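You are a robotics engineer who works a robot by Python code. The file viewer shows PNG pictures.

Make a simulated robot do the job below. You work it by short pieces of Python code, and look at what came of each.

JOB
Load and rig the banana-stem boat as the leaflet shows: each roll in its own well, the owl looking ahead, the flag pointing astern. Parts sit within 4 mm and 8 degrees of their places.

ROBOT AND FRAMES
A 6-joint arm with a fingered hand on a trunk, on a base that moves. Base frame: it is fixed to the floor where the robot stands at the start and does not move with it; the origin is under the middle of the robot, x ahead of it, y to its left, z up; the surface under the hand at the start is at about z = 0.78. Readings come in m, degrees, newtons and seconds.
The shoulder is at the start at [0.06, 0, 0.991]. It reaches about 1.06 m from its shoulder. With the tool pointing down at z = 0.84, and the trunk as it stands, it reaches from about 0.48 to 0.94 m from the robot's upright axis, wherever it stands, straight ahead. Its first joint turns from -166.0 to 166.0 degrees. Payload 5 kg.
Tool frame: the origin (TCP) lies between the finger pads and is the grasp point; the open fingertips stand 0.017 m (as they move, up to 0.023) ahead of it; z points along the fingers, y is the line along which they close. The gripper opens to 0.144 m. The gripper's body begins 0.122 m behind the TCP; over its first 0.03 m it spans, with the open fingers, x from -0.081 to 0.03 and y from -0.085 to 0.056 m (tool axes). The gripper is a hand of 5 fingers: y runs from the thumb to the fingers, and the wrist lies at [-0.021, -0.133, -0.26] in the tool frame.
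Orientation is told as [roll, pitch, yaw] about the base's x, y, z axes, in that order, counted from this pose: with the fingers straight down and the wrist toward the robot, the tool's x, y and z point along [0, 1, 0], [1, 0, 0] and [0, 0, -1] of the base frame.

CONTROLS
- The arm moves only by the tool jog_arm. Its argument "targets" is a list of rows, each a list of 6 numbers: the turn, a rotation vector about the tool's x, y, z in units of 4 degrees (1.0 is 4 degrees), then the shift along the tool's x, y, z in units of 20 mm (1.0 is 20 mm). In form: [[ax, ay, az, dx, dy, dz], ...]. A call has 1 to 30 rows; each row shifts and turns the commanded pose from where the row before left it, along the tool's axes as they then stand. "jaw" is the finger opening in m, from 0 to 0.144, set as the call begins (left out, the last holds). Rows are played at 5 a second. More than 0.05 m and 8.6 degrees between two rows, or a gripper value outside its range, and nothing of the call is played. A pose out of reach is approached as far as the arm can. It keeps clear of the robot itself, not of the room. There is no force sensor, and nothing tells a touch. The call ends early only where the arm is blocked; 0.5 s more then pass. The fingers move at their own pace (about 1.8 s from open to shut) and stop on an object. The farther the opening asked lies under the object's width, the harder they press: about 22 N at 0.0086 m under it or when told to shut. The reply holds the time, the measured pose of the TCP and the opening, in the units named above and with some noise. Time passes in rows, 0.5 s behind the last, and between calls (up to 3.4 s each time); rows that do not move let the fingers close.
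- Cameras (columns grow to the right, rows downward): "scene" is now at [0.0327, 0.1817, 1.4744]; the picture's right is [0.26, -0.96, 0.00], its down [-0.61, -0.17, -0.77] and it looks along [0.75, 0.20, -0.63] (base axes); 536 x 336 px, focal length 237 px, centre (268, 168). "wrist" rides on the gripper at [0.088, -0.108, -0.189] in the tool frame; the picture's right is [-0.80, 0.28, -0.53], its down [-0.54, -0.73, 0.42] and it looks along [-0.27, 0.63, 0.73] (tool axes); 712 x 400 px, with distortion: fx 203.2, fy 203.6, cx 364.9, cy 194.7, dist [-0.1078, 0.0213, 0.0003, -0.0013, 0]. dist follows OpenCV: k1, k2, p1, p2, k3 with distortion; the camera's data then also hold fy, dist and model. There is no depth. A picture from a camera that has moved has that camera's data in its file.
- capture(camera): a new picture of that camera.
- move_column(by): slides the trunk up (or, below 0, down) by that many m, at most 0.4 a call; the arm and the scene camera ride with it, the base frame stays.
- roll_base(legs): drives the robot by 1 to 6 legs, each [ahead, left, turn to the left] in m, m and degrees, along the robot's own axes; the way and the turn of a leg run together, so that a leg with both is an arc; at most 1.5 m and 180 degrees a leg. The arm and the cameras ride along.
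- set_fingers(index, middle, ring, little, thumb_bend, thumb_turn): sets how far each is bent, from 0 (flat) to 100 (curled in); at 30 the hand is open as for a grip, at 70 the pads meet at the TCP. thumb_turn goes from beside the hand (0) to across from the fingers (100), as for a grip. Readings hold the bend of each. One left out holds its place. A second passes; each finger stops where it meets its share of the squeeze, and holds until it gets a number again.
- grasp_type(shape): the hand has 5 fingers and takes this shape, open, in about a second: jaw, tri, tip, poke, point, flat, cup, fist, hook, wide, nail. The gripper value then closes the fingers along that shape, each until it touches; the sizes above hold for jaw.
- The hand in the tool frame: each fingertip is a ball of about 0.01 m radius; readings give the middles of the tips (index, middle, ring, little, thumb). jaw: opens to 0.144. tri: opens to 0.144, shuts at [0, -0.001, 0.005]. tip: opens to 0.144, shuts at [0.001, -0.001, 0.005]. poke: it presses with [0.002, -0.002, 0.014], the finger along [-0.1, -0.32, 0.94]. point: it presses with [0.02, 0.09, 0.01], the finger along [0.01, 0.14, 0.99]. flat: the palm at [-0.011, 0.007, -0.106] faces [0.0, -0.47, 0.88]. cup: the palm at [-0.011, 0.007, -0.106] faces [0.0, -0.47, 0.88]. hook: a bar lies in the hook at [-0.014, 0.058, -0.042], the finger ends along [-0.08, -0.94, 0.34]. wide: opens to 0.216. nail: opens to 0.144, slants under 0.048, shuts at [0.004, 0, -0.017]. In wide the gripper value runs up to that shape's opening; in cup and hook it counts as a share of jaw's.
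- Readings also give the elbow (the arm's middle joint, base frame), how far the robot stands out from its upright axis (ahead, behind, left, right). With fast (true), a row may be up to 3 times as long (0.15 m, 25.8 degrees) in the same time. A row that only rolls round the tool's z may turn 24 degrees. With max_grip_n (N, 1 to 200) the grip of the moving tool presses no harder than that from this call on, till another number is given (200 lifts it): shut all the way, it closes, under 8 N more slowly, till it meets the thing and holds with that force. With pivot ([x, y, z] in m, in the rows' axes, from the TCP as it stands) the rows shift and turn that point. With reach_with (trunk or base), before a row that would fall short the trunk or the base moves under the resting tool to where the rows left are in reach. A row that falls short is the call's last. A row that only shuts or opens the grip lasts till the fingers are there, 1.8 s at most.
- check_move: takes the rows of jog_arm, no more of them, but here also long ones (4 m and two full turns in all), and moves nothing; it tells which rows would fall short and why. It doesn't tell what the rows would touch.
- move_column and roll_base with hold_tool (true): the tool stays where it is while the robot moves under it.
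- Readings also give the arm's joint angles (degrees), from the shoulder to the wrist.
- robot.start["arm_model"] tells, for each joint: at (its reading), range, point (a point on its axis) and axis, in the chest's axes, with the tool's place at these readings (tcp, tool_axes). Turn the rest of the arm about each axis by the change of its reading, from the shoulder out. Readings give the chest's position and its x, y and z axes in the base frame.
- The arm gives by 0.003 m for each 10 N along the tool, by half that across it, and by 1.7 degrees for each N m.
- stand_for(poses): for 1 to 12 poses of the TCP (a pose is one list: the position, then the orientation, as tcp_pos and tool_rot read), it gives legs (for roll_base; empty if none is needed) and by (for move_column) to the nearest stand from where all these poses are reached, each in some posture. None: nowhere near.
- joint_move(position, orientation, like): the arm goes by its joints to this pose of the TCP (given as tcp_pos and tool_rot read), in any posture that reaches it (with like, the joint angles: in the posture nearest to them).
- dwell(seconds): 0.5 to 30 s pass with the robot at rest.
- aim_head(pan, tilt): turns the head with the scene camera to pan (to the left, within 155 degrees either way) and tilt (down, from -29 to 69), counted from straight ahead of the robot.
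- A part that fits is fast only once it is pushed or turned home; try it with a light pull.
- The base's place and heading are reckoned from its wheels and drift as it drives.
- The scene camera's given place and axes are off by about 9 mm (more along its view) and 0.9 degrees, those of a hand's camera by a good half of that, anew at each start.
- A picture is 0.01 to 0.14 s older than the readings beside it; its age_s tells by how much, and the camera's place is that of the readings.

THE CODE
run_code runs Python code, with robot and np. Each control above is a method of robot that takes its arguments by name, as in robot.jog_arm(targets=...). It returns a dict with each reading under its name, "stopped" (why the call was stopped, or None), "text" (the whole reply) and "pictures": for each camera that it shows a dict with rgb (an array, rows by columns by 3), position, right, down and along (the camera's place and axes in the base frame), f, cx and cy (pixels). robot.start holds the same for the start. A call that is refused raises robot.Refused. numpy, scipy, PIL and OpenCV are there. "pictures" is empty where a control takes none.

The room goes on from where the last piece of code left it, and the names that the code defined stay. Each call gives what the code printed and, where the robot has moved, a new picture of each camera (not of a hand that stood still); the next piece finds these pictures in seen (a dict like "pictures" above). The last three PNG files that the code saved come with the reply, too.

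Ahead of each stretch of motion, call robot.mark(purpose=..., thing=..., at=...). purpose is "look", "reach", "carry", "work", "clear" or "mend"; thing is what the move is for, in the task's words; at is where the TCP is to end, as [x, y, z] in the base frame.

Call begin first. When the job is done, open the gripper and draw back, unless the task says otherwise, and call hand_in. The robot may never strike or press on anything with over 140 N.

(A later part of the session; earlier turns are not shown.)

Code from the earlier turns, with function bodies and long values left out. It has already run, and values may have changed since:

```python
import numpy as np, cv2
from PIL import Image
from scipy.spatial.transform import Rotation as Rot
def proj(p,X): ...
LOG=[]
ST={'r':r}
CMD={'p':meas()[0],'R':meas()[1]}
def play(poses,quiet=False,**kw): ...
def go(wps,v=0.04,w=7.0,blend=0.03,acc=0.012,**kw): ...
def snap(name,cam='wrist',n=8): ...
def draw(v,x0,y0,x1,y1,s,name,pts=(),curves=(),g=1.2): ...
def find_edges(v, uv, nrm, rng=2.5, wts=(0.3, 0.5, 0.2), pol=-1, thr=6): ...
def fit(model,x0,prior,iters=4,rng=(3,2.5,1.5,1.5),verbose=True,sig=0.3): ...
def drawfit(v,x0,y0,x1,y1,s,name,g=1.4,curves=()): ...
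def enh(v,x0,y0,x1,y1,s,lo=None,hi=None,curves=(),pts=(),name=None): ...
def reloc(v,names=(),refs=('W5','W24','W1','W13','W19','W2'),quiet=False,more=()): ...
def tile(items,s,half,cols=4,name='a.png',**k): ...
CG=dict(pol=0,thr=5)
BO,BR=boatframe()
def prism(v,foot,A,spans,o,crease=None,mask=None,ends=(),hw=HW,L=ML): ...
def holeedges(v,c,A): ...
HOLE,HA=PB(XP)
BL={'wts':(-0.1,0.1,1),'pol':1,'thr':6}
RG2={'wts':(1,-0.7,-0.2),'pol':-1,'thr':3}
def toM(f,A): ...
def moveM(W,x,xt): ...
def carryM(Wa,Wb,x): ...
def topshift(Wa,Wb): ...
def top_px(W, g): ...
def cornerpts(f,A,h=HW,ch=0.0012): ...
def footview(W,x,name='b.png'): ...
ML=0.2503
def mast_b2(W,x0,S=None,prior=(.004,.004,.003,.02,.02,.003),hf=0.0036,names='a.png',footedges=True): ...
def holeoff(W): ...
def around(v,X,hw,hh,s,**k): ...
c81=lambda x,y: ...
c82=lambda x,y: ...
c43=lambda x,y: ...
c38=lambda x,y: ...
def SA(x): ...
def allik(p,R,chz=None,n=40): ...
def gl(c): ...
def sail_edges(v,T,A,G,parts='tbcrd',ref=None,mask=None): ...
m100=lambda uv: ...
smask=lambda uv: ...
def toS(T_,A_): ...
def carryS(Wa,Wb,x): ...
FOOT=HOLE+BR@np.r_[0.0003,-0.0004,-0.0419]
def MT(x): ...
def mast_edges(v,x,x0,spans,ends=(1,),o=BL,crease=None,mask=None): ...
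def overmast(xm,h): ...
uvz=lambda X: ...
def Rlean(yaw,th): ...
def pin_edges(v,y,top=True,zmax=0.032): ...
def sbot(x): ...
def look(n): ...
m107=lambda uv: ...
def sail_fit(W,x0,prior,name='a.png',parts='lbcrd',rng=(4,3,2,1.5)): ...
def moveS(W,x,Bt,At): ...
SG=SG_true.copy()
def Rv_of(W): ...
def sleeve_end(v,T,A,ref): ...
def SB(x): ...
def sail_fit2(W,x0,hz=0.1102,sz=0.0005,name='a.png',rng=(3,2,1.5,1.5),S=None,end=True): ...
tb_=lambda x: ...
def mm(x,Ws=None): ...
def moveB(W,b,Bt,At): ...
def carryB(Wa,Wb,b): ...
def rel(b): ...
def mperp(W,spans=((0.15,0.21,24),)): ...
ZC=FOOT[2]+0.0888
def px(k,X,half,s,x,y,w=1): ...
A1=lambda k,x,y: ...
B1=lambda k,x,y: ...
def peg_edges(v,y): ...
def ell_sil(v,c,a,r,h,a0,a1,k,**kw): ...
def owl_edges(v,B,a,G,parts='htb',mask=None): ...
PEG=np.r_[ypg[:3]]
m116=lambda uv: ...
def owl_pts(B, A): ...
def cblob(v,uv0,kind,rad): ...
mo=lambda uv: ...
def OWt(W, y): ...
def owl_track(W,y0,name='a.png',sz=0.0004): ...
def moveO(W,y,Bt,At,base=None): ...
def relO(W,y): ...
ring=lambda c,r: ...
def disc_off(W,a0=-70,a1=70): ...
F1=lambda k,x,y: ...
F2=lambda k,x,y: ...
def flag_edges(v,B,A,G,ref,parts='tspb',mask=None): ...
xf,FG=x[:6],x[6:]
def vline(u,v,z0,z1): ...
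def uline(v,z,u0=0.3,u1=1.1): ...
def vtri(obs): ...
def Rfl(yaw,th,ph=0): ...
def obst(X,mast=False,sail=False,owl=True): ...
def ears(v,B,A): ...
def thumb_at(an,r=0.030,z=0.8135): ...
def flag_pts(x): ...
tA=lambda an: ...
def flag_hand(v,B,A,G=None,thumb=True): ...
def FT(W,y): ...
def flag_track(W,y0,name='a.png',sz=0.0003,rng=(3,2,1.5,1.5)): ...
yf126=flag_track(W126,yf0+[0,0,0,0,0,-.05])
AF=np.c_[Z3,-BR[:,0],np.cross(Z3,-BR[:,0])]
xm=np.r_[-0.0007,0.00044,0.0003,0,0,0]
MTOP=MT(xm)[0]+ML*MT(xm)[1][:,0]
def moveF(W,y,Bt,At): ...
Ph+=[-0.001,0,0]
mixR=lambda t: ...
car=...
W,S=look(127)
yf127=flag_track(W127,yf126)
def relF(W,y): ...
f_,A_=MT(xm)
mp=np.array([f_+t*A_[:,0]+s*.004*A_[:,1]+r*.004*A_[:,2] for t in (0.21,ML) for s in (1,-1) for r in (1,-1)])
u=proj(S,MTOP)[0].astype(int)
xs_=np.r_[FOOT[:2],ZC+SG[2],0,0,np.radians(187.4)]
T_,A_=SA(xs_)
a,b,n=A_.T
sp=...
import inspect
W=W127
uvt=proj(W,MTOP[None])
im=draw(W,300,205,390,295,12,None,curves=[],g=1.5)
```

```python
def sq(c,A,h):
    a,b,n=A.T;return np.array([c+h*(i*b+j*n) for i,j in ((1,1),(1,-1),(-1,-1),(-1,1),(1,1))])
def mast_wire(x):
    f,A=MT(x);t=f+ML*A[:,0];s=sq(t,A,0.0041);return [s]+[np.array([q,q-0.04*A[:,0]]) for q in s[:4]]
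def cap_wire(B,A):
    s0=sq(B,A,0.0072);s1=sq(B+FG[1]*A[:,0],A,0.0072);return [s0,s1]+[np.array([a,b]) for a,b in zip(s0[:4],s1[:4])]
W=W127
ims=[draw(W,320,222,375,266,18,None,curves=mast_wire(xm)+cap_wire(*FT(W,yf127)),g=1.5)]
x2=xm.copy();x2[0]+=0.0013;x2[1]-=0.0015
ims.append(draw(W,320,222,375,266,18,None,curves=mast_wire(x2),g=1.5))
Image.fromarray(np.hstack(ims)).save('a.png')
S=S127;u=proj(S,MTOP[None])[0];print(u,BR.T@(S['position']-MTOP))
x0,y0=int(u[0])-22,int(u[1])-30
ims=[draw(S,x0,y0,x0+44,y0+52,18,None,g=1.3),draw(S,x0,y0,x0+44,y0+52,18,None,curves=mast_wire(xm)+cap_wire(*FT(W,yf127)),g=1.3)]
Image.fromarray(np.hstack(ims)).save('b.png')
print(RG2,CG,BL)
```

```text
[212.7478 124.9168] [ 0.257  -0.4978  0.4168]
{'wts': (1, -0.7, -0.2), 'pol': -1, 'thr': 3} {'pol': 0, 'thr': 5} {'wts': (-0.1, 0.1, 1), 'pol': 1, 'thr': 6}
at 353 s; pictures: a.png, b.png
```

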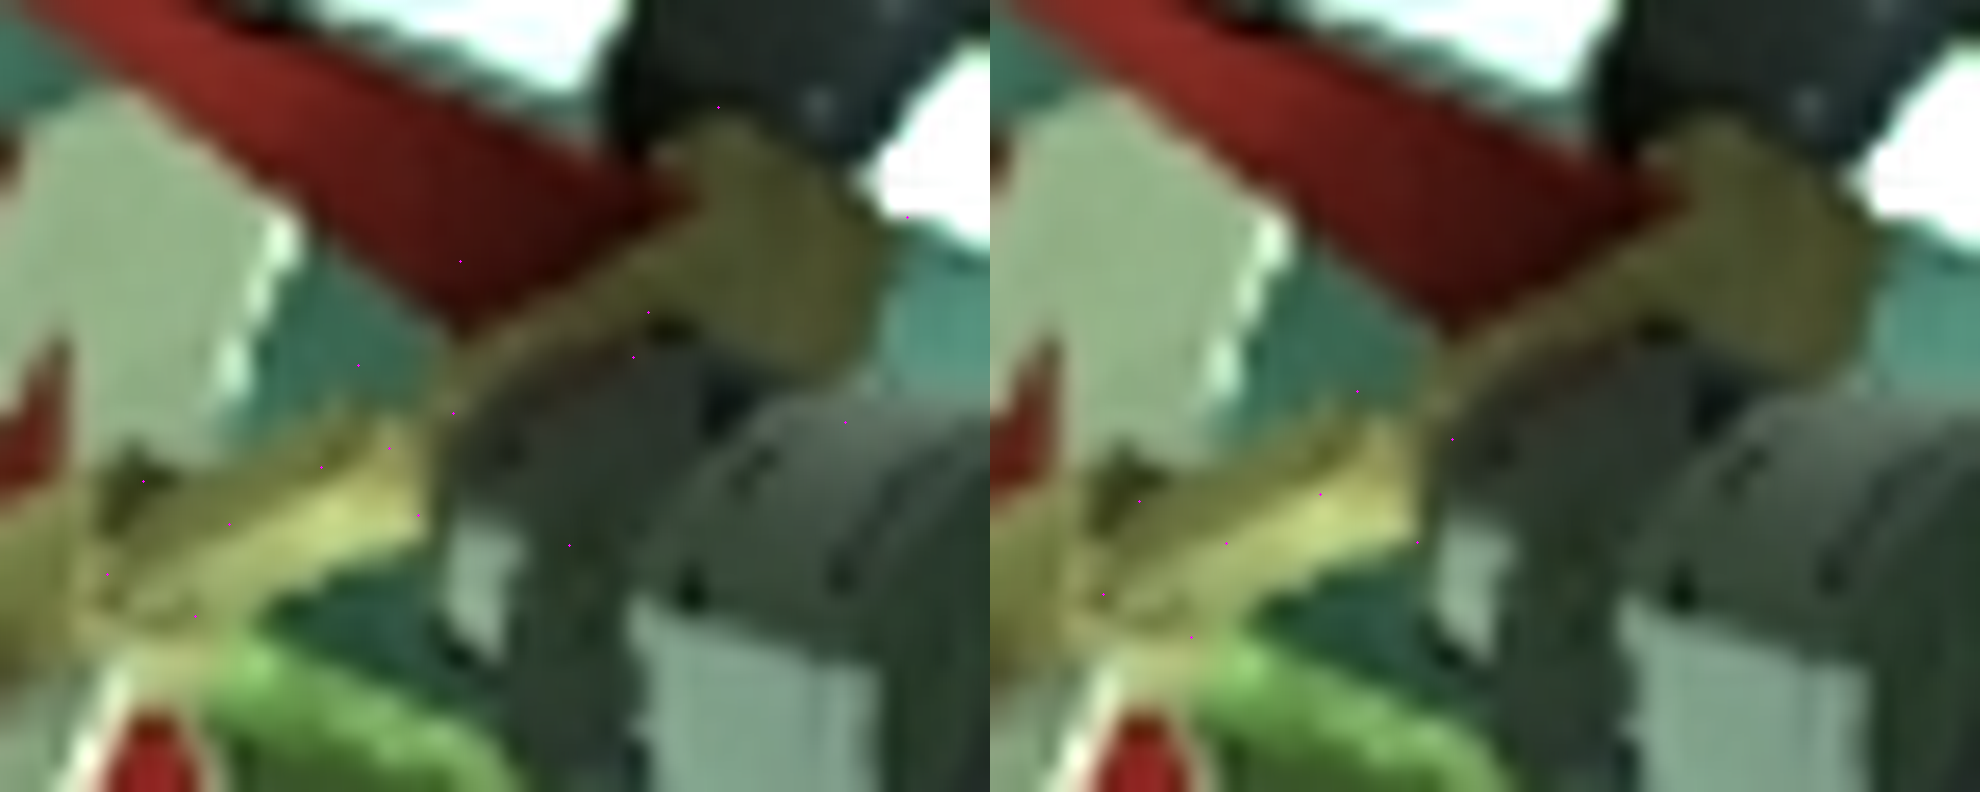

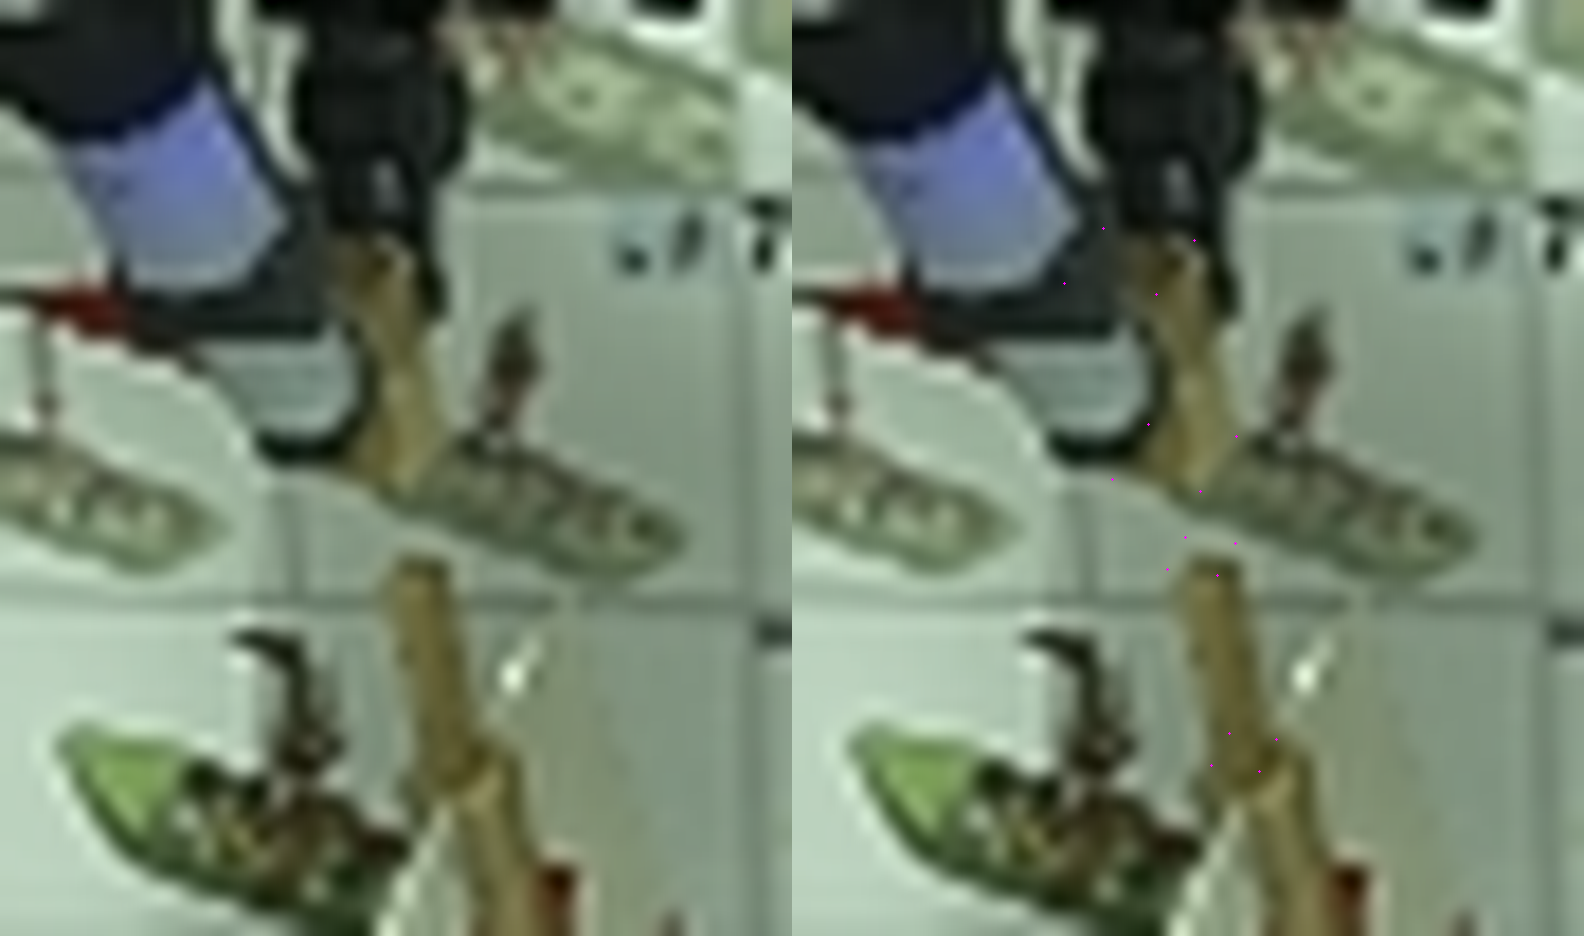

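```python
def dens(cs,k=25):
    return [np.concatenate([np.linspace(a,b,k) for a,b in zip(c[:-1],c[1:])]) for c in cs]
def perp(v):
    w=BR.T@(v['position']-MTOP);w[2]=0;w/=np.linalg.norm(w);return np.r_[-w[1],w[0]]
def mast_perp(v,spans,o,crease=None,y0=0.,ends=()):
    t=perp(v)
    y=fit(lambda y:mast_edges(v,xm+np.r_[y[0]*t,0,0,0,0],xm,spans,ends,o,crease),[y0],[.003],rng=(2,1.5,1.5),verbose=False)
    print(v['name'],'t',t.round(2),'mast off',(y[0]*1e3).round(2),'sd',(fit.sd*1e3).round(2),[len(e) for _,e in fit.E]);return y[0]
W=W127
for y0 in (0,0.001,0.002):
    mast_perp(W,((0.222,0.246,14),),RG2,y0=y0)
drawfit(W,320,222,375,266,18,'a.png',g=1.5)
# profile across the mast in W127
t=perp(W);tt=BR@np.r_[t,0];f,A=MT(xm)
from scipy.ndimage import map_coordinates
def prof(v,base,axis,ds,tt,ss):
    out=[]
    for s in ss:
        P=base+np.outer(ds,axis)+s*tt;u=proj(v,P)
        out.append([map_coordinates(v['rgb'][:,:,c].astype(float),[u[:,1]-.5,u[:,0]-.5],order=1).mean() for c in range(3)])
    return np.array(out)
ss=np.arange(-0.011,0.0121,0.001)
print(np.c_[ss*1e3,prof(W,MTOP,A[:,0],np.linspace(-0.022,-0.004,20),tt,ss)].round(0))
```

```text
W127 t [ 0.75 -0.66] mast off 1.53 sd [0.11] [14, 14]
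W127 t [ 0.75 -0.66] mast off 1.53 sd [0.11] [14, 14]
W127 t [ 0.75 -0.66] mast off 1.54 sd [0.11] [14, 14]
[[-11.  79. 105.  84.]
 [-10.  73. 101.  81.]
 [ -9.  67.  97.  78.]
 [ -8.  58.  89.  71.]
 [ -7.  50.  81.  63.]
 [ -6.  48.  77.  58.]
 [ -5.  52.  77.  55.]
 [ -4.  60.  78.  53.]
 [ -3.  66.  78.  48.]
 [ -2.  69.  77.  43.]
 [ -1.  70.  76.  40.]
 [  0.  77.  83.  44.]
 [  1.  95. 101.  58.]
 [  2. 113. 120.  73.]
 [  3. 123. 131.  81.]
 [  4. 124. 134.  83.]
 [  5. 121. 133.  85.]
 [  6. 107. 122.  79.]
 [  7.  79.  97.  63.]
 [  8.  49.  70.  45.]
 [  9.  34.  57.  38.]
 [ 10.  31.  55.  40.]
 [ 11.  32.  56.  41.]
 [ 12.  32.  56.  41.]]
at 353 s; pictures: a.png
```

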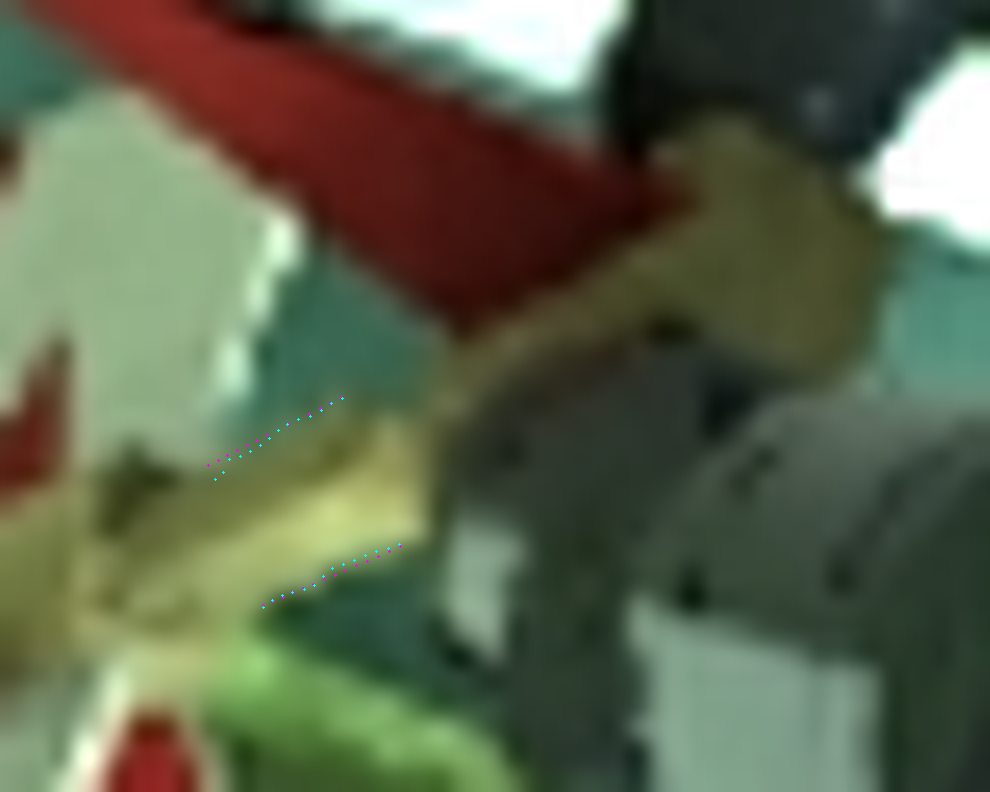

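```python
S=S127;ts=perp(S);tts=BR@np.r_[ts,0]
for y0 in (0,0.001): ms=mast_perp(S,((0.222,0.246,14),),BL,y0=y0)
B,Af=FT(W127,yf127);print('cap model along ts',(BR.T@(B-MTOP))[:2]@ts*1e3)
ss=np.arange(-0.014,0.0141,0.001)
pm=prof(S,MTOP,A[:,0],np.linspace(-0.025,-0.006,20),tts,ss)
pc=prof(S,B,Af[:,0],np.linspace(0.004,0.022,20),tts,ss)
print(np.c_[ss*1e3,pm,pc].round(0))
print('cap corners along ts',[((q-B)@tts*1e3).round(1) for q in sq(B,Af,0.0072)[:4]])
print('mast corners along ts',[((q-MTOP)@tts*1e3).round(1) for q in sq(MTOP,A,0.0041)[:4]])
u=proj(S,MTOP[None])[0];x0,y0=int(u[0])-16,int(u[1])-24
ims=[draw(S,x0,y0,x0+32,y0+40,24,None,g=1.3),draw(S,x0,y0,x0+32,y0+40,24,None,curves=dens(mast_wire(xm+np.r_[ms*ts,0,0,0,0])+cap_wire(B,Af),12),g=1.3)]
Image.fromarray(np.hstack(ims)).save('b.png')
```

```text
S127 t [0.89 0.46] mast off 0.21 sd [0.2] [14, 12]
S127 t [0.89 0.46] mast off 0.21 sd [0.2] [14, 12]
cap model along ts -0.8316538066378946
[[-14.  98. 111.  97.  76.  90.  80.]
 [-13.  99. 113.  98.  78.  93.  83.]
 [-12.  99. 113.  98.  81.  95.  86.]
 [-11.  98. 112.  97.  82.  97.  87.]
 [-10.  98. 111.  96.  84.  98.  89.]
 [ -9.  99. 112.  95.  85.  99.  90.]
 [ -8. 100. 112.  94.  83.  97.  88.]
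 [ -7. 100. 110.  90.  82.  95.  86.]
 [ -6.  96. 105.  82.  81.  94.  85.]
 [ -5.  90.  97.  72.  79.  91.  82.]
 [ -4.  85.  89.  62.  75.  86.  75.]
 [ -3.  83.  85.  55.  69.  79.  67.]
 [ -2.  82.  83.  51.  64.  72.  59.]
 [ -1.  81.  81.  48.  55.  62.  47.]
 [ -0.  79.  78.  44.  49.  54.  37.]
 [  1.  75.  74.  41.  52.  56.  36.]
 [  2.  72.  71.  40.  63.  66.  43.]
 [  3.  69.  70.  41.  73.  75.  50.]
 [  4.  71.  73.  46.  80.  81.  54.]
 [  5.  78.  82.  58.  82.  84.  55.]
 [  6.  87.  93.  71.  81.  83.  54.]
 [  7.  94. 102.  82.  80.  82.  53.]
 [  8.  95. 104.  86.  81.  84.  56.]
 [  9.  93. 104.  87.  84.  89.  63.]
 [ 10.  93. 104.  88.  90.  96.  73.]
 [ 11.  95. 107.  91.  98. 106.  85.]
 [ 12.  97. 110.  93. 104. 114.  95.]
 [ 13.  97. 110.  93. 105. 116.  98.]
 [ 14.  97. 110.  93. 102. 113.  97.]]
cap corners along ts [np.float64(-9.8), np.float64(-2.8), np.float64(9.8), np.float64(2.8)]
mast corners along ts [np.float64(-1.8), np.float64(5.5), np.float64(1.8), np.float64(-5.5)]
at 353 s; pictures: b.png
```

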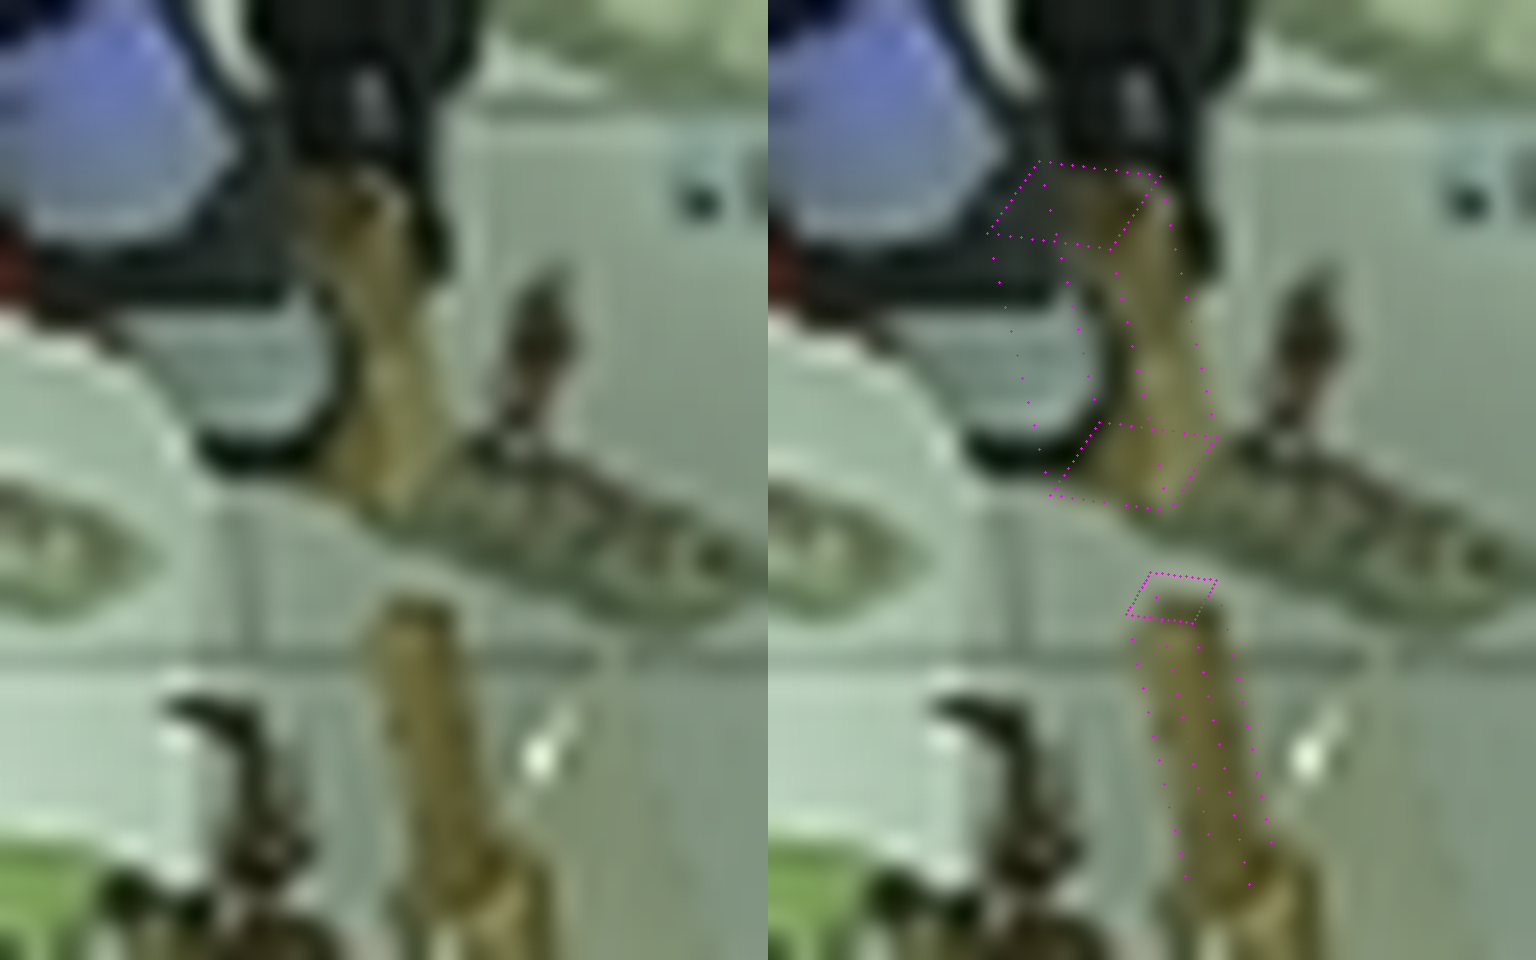

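```python
xm2=xm+np.r_[0.0008,-0.0014,0,0,0,0];MTOP2=MTOP+BR@np.r_[0.0008,-0.0014,0]
P,R=moveF(W127,yf127,MTOP2+np.r_[0,0,0.004],AF)
print((P-CMD['p'])*1e3,np.degrees(Rot.from_matrix(R@CMD['R'].T).as_rotvec()))
robot.mark(purpose='carry',thing='flag',at=[round(float(a),4) for a in P-np.r_[0,0,0.021]])
go([(P,R)],v=0.006,w=1.0,acc=0.003)
W,S=look(128);yf128=flag_track(W,yf127,'a.png');relF(W,yf128)
mast_perp(W,((0.222,0.238,10),),RG2,y0=0.0015);ms=mast_perp(S,((0.218,0.24,14),),BL)
B,Af=FT(W,yf128);u=proj(S,MTOP[None])[0];x0,y0=int(u[0])-16,int(u[1])-24
ims=[draw(S,x0,y0,x0+32,y0+40,24,None,g=1.3),draw(S,x0,y0,x0+32,y0+40,24,None,curves=dens(mast_wire(xm2)+cap_wire(B,Af),12),g=1.3)]
Image.fromarray(np.hstack(ims)).save('b.png')
```

```text
[  0.5799  -0.9878 -16.4293] [ 0.8043 -0.338   1.7638]
t 354.5 tcp [0.6183, 0.4793, 1.0698] rot [0.7, 0.2, 5.7] w 0.0116 stop None | cmd [0.6164 0.4787 1.0717] [1.1 0.2 6. ] 
 q [-43.4, 8.8, 0.0, 87.2, -53.2, 75.1, 42.5] tips [[0.0018, 0.0137, 0.007], [-0.0123, -0.0036, -0.0828], [-0.0351, -0.0065, -0.0927], [-0.0517, -0.0088, -0.0999], [0.0017, -0.0166, 0.0041]] bend [67.0, 100.0, 100.0, 100.0, 67.0, 100.0] chest [0.1776, -0.0126, 0.9897]
true-cmd [ 1.2 -0.4 -3.1] [-0.39 -0.03 -0.21]
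W128 end in tool [ 0.87  0.55 28.52] top [ 1.66 -0.41 -6.35] turn [-1.6  -1.27  2.62] sd [0.4  0.27] [0.5 0.8 0.5]
end-top (bow,port,up) [-0.19 -0.25  4.32] lean [-0.66 -1.36] pennant off astern -4.3
W128 t [ 0.77 -0.63] mast off 1.44 sd [0.15] [6, 9]
S128 t [0.89 0.46] mast off 0.31 sd [0.22] [14, 11]
at 355 s; pictures: scene, wrist, a.png, b.png
```

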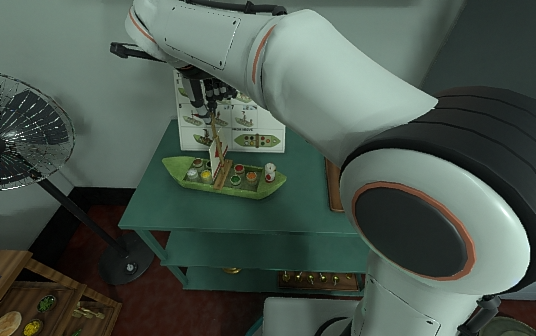

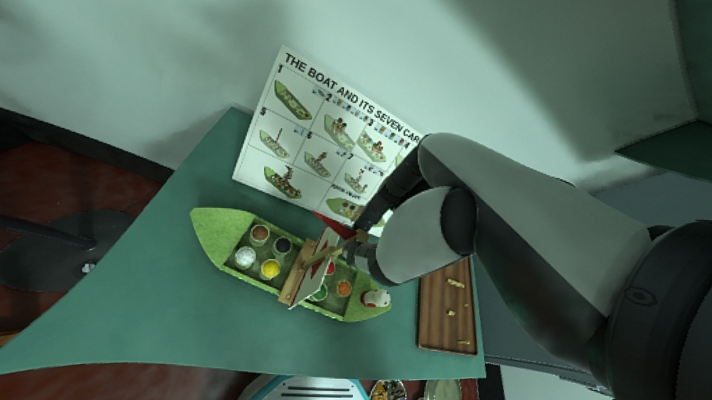

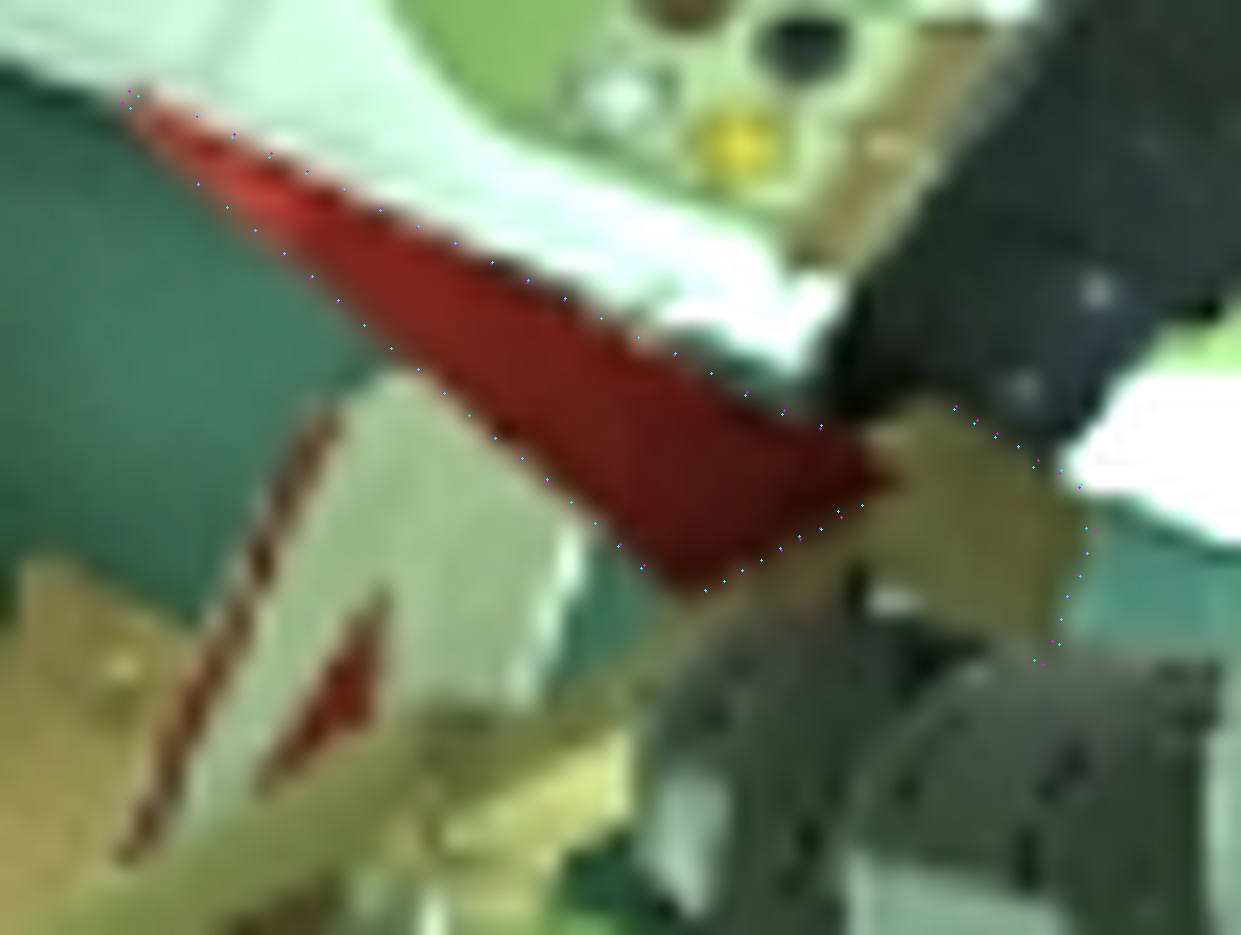

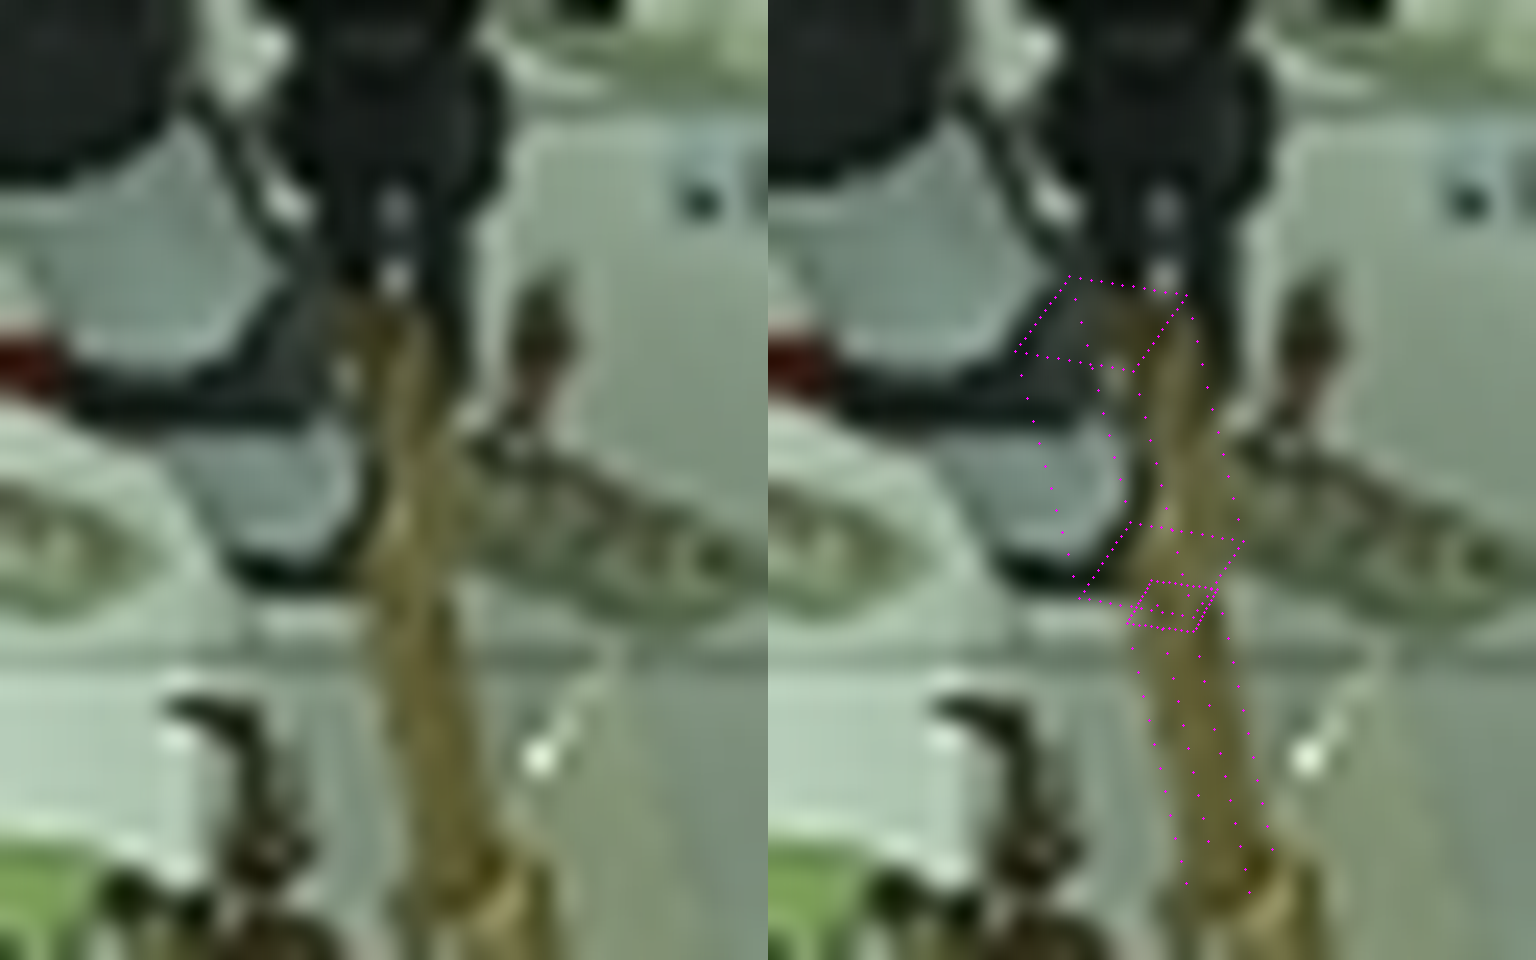

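```python
for L in LOG[-6:]:
    r=L[2];print(r.get('time',r.get('t')),np.array(r['tips'])[[0,4]].round(4).tolist() if 'tips' in r else [k for k in r])
for k in ('yf124','yf125','yf126','yf127','yf128'):
    if k in globals(): print(k,(globals()[k][:3]*1e3).round(2),np.degrees(globals()[k][3:]).round(2))
W,S=look(129);yf129=flag_track(W,yf128,None);relF(W,yf129)
Image.fromarray(np.hstack([draw(v,305,205,378,265,9,None,g=1.6) for v in (W127,W128,W129)])).save('a.png')
```

```text
341.0 ['stopped', 'text', 't', 'tcp_pos', 'tool_rot', 'grip_width', 'shape', 'bend', 'fingertips', 'joint angles', 'elbow', "joints allow a turn about the tool's z of", 'trunk travel left (down, up)', 'robot x, y, heading', 'stands out', 'chest position', 'chest axes', 'head pan, tilt']
344.4 ['stopped', 'text', 't', 'tcp_pos', 'tool_rot', 'grip_width', 'shape', 'bend', 'fingertips', 'joint angles', 'elbow', "joints allow a turn about the tool's z of", 'trunk travel left (down, up)', 'robot x, y, heading', 'stands out', 'chest position', 'chest axes', 'head pan, tilt']
345.3 ['stopped', 'text', 't', 'tcp_pos', 'tool_rot', 'grip_width', 'shape', 'bend', 'fingertips', 'joint angles', 'elbow', "joints allow a turn about the tool's z of", 'trunk travel left (down, up)', 'robot x, y, heading', 'stands out', 'chest position', 'chest axes', 'head pan, tilt']
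346.8 ['stopped', 'text', 't', 'tcp_pos', 'tool_rot', 'grip_width', 'shape', 'bend', 'fingertips', 'joint angles', 'elbow', "joints allow a turn about the tool's z of", 'trunk travel left (down, up)', 'robot x, y, heading', 'stands out', 'chest position', 'chest axes', 'head pan, tilt']
353.3 ['stopped', 'text', 't', 'tcp_pos', 'tool_rot', 'grip_width', 'shape', 'bend', 'fingertips', 'joint angles', 'elbow', "joints allow a turn about the tool's z of", 'trunk travel left (down, up)', 'robot x, y, heading', 'stands out', 'chest position', 'chest axes', 'head pan, tilt']
354.5 ['stopped', 'text', 't', 'tcp_pos', 'tool_rot', 'grip_width', 'shape', 'bend', 'fingertips', 'joint angles', 'elbow', "joints allow a turn about the tool's z of", 'trunk travel left (down, up)', 'robot x, y, heading', 'stands out', 'chest position', 'chest axes', 'head pan, tilt']
yf126 [ 0.58  0.16 28.36] [-0.48 -0.09 -3.14]
yf127 [ 0.46  0.2  28.36] [-0.17 -0.78 -1.12]
yf128 [ 0.87  0.55 28.52] [-1.6  -1.27  2.62]
true-cmd [ 1.2 -0.4 -3.1] [-0.39 -0.03 -0.21]
W129 end in tool [ 0.67  0.6  28.67] top [ 1.63 -0.31 -6.2 ] turn [-1.54 -1.55  2.75] sd [0.44 0.28] [0.5 0.9 0.5]
end-top (bow,port,up) [ 0.01 -0.2   4.17] lean [-0.93 -1.28] pennant off astern -4.4
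at 355 s; pictures: a.png
```

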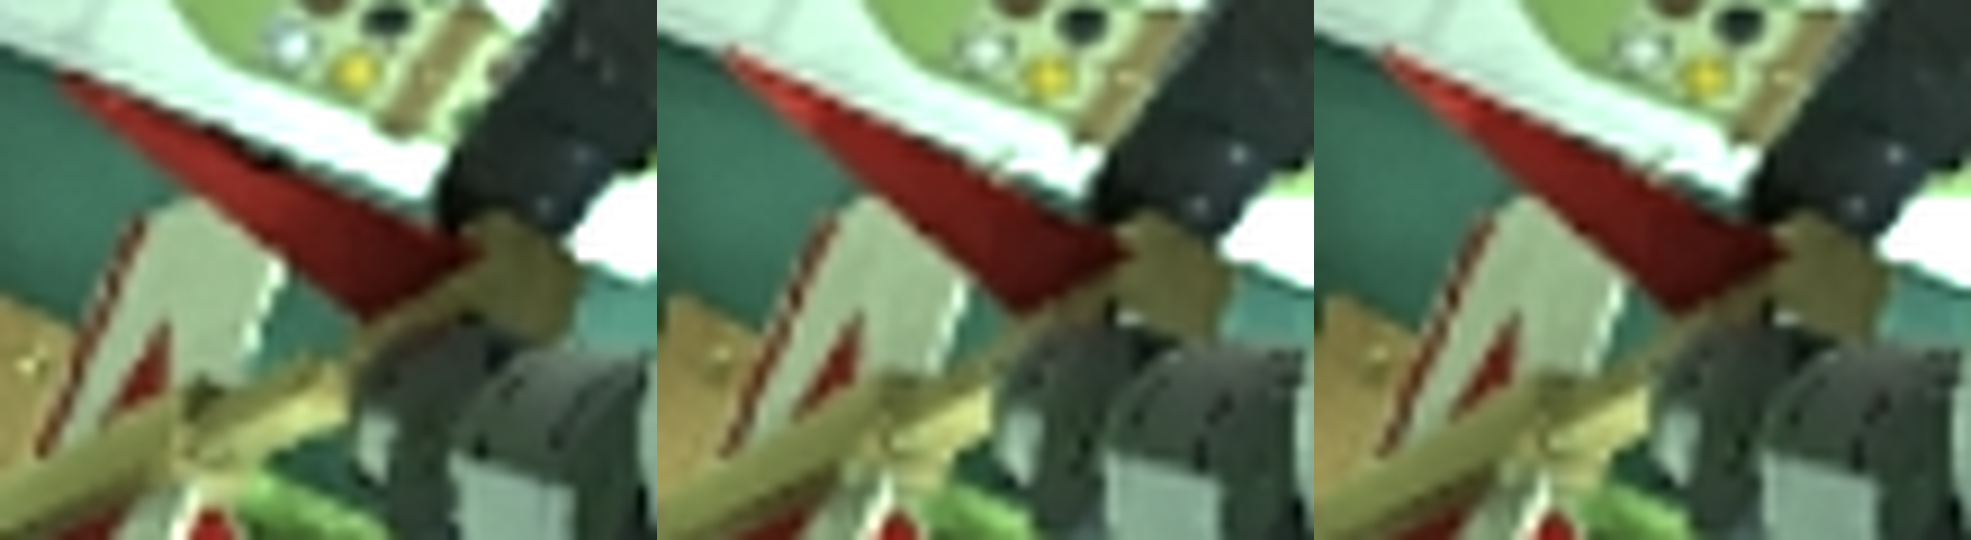

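```python
for L in LOG[-8:]:
    r=L[2];print(r['t'],np.array(r['fingertips'])[[0,4]].round(4).tolist(),r['grip_width'],r['bend'])
print(robot.capture(camera='wrist')['text'][:900])
mast_perp(W129,((0.222,0.238,10),),RG2,y0=0.0015);ms=mast_perp(S129,((0.218,0.24,14),),BL)
```

```text
332.9 [[0.0114, 0.0367, 0.0045], [-0.0003, -0.0377, 0.004]] 0.0547 [55.0, 55.0, 95.0, 96.0, 55.0, 100.0]
338.5 [[0.0003, 0.0306, 0.0062], [0.0, -0.0307, 0.0031]] 0.0395 [58.0, 93.0, 95.0, 96.0, 59.0, 100.0]
341.0 [[0.0003, 0.0306, 0.0062], [0.0, -0.0307, 0.0031]] 0.0395 [58.0, 93.0, 95.0, 96.0, 59.0, 100.0]
344.4 [[0.0003, 0.0306, 0.0062], [0.0, -0.0307, 0.0031]] 0.0395 [58.0, 93.0, 95.0, 96.0, 59.0, 100.0]
345.3 [[0.0013, 0.022, 0.0062], [0.0001, -0.0247, 0.0042]] 0.0269 [63.0, 93.0, 95.0, 96.0, 62.0, 100.0]
346.8 [[0.0017, 0.0142, 0.0044], [0.0, -0.0168, 0.0042]] 0.0128 [68.0, 97.0, 98.0, 100.0, 66.0, 100.0]
353.3 [[0.0018, 0.0137, 0.007], [0.0015, -0.0166, 0.0044]] 0.0123 [67.0, 100.0, 100.0, 100.0, 66.0, 100.0]
354.5 [[0.0018, 0.0137, 0.007], [0.0017, -0.0166, 0.0041]] 0.0116 [67.0, 100.0, 100.0, 100.0, 67.0, 100.0]
taken
W129 t [ 0.77 -0.63] mast off 1.35 sd [0.15] [7, 9]
S129 t [0.89 0.46] mast off 0.33 sd [0.22] [14, 11]
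at 355 s; pictures: none, as the robot has not moved
```

```python
MTOP2=MTOP+BR@np.r_[0.00085,-0.0012,0]
ya=(yf128+yf129)/2
P,R=moveF(W129,ya,MTOP2+np.r_[0,0,0.002],AF)
print((P-CMD['p'])*1e3,np.degrees(Rot.from_matrix(R@CMD['R'].T).as_rotvec()))
go([(P,R)],v=0.003,w=1.5,acc=0.003)
def chk(n,y0):
    W,S=look(n);y=flag_track(W,y0,None);relF(W,y);globals()['yf%d'%n]=y
    try: mast_perp(W,((0.216,0.232,10),),RG2,y0=0.0015)
    except Exception as e: print(e)
    mast_perp(S,((0.212,0.232,14),),BL)
    B,Af=FT(W,y);u=proj(S,MTOP[None])[0];x0,y0=int(u[0])-16,int(u[1])-18
    ims=[draw(S,x0,y0,x0+32,y0+40,20,None,g=1.3),draw(S,x0,y0,x0+32,y0+40,20,None,curves=dens(mast_wire(xm2)+cap_wire(B,Af),12),g=1.3)]
    Image.fromarray(np.hstack(ims)).save('b.png')
    ims=[draw(W,305,200,378,265,13,None,g=1.6),draw(W,305,200,378,265,13,None,curves=dens(mast_wire(xm2)+cap_wire(B,Af),12),g=1.6)]
    Image.fromarray(np.hstack(ims)).save('a.png');return W,S,y
W,S,y=chk(130,ya)
```

```text
[-0.0331 -1.3327 -2.2564] [0.5649 1.4339 4.317 ]
t 355.8 tcp [0.6197, 0.4771, 1.0689] rot [1.6, 1.6, 10.1] w 0.0117 stop None | cmd [0.6163 0.4774 1.0695] [ 1.8  1.5 10.3] 
 q [-41.5, 7.7, 0.0, 88.3, -48.2, 71.3, 37.5] tips [[0.0018, 0.0137, 0.007], [-0.0123, -0.0036, -0.0828], [-0.0351, -0.0065, -0.0927], [-0.0517, -0.0088, -0.0999], [0.0011, -0.0169, 0.0045]] bend [67.0, 100.0, 100.0, 100.0, 66.0, 100.0] chest [0.1777, -0.0126, 0.9897]
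true-cmd [ 1.9 -0.8 -2.5] [-0.44 -0.15 -0.21]
W130 end in tool [ 1.01  0.59 28.72] top [ 1.23 -0.36 -6.16] turn [-1.56 -0.34  0.95] sd [0.42 0.26] [0.4 0.9 0.5]
end-top (bow,port,up) [ 1.06 -0.5   2.52] lean [ 1.03 -0.05] pennant off astern 1.7
W130 t [ 0.82 -0.57] mast off 1.55 sd [0.16] [10, 7]
S130 t [0.89 0.46] mast off 0.39 sd [0.24] [14, 11]
at 356 s; pictures: scene, wrist, b.png, a.png
```

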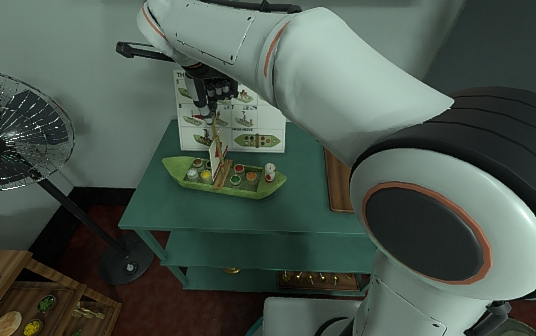

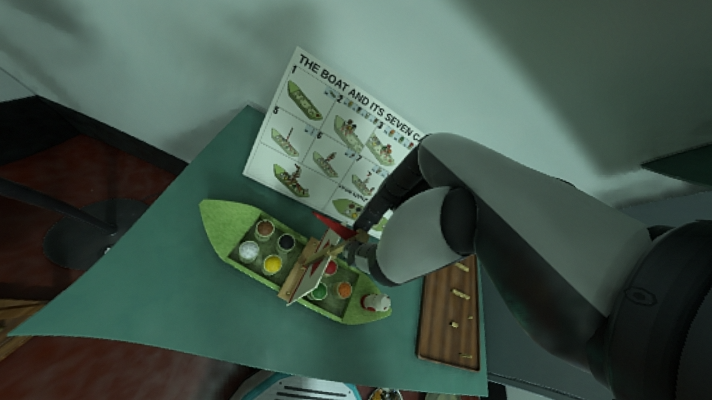

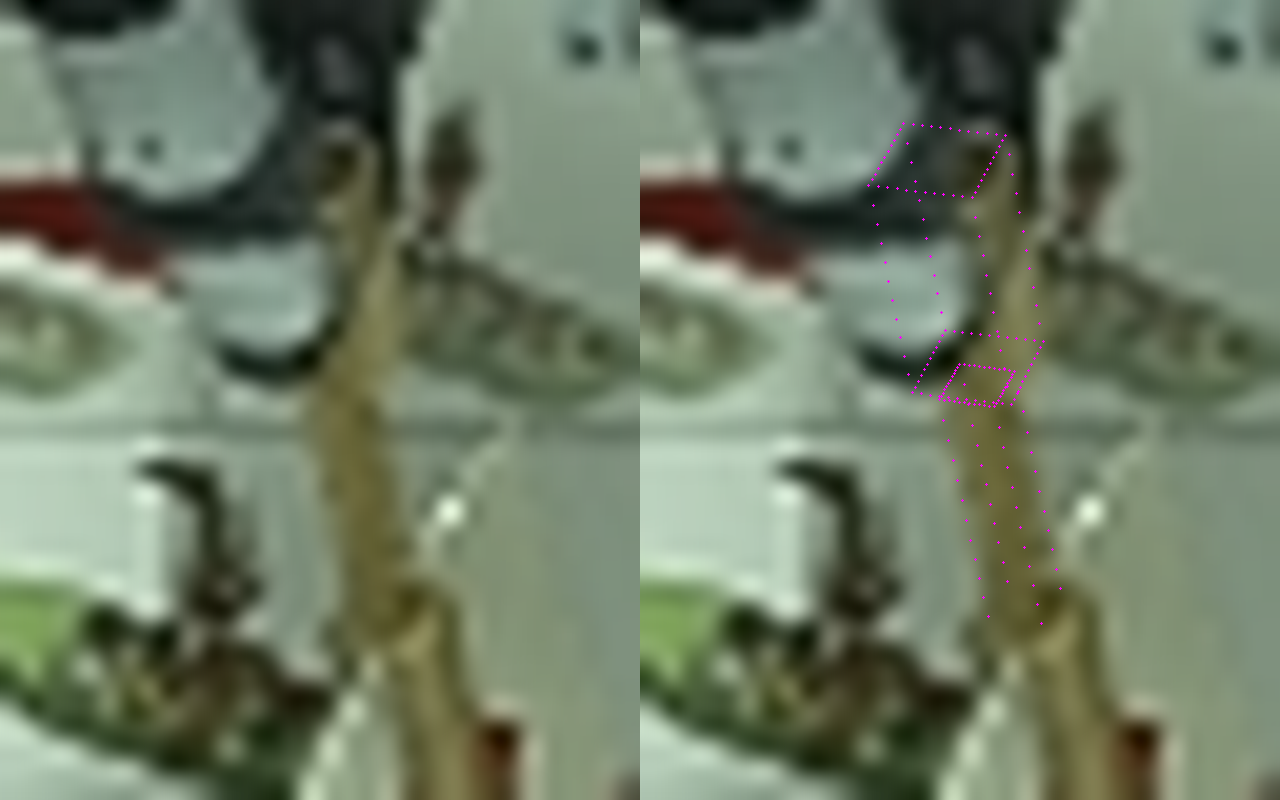

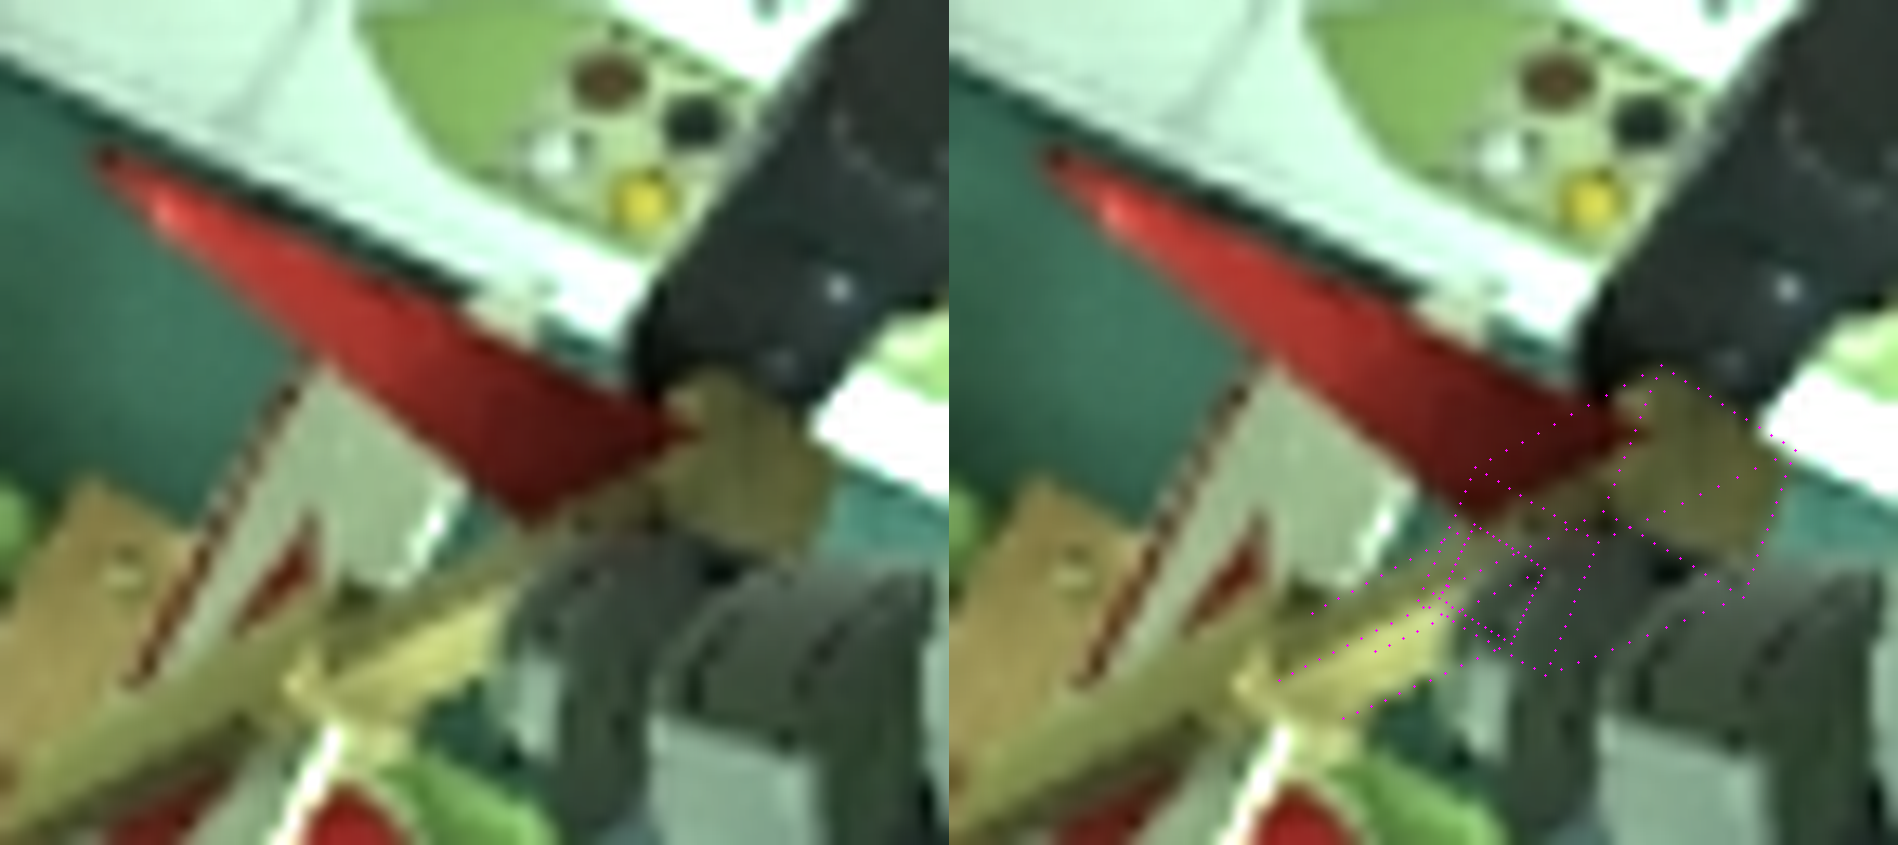

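```python
P1=CMD['p']+BR@np.r_[-0.0001,-0.0007,-0.0015];R1=CMD['R'].copy()
go([(P1,R1),(P1-np.r_[0,0,0.008],R1)],v=0.002,w=1,acc=0.002,blend=0.001)
W,S,y=chk(131,yf130)
```

```text
t 357.0 tcp [0.6181, 0.4775, 1.0574] rot [1.6, 1.6, 10.1] w 0.0117 stop None | cmd [0.6156 0.4774 1.06  ] [ 1.8  1.5 10.3] 
 q [-41.6, 7.6, 0.0, 89.9, -48.1, 69.8, 38.9] tips [[0.0018, 0.0137, 0.007], [-0.0123, -0.0036, -0.0828], [-0.0351, -0.0065, -0.0927], [-0.0517, -0.0088, -0.0999], [0.0011, -0.0169, 0.0045]] bend [67.0, 100.0, 100.0, 100.0, 66.0, 100.0] chest [0.1777, -0.0126, 0.9897]
true-cmd [ 1.6 -1.6 -3.2] [-0.4  -0.11 -0.14]
W131 end in tool [ 0.93  0.68 28.78] top [ 1.19 -0.15 -6.1 ] turn [-1.36 -0.43  0.72] sd [0.42 0.24] [0.4 0.8 0.5]
end-top (bow,port,up) [ 1.77 -1.48 -7.79] lean [0.98 0.18] pennant off astern 2.0
W131 t [ 0.83 -0.56] mast off 3.15 sd [0.18] [5, 6]
S131 t [0.89 0.46] mast off 1.04 sd [0.23] [14, 14]
at 357 s; pictures: scene, wrist, b.png, a.png
```

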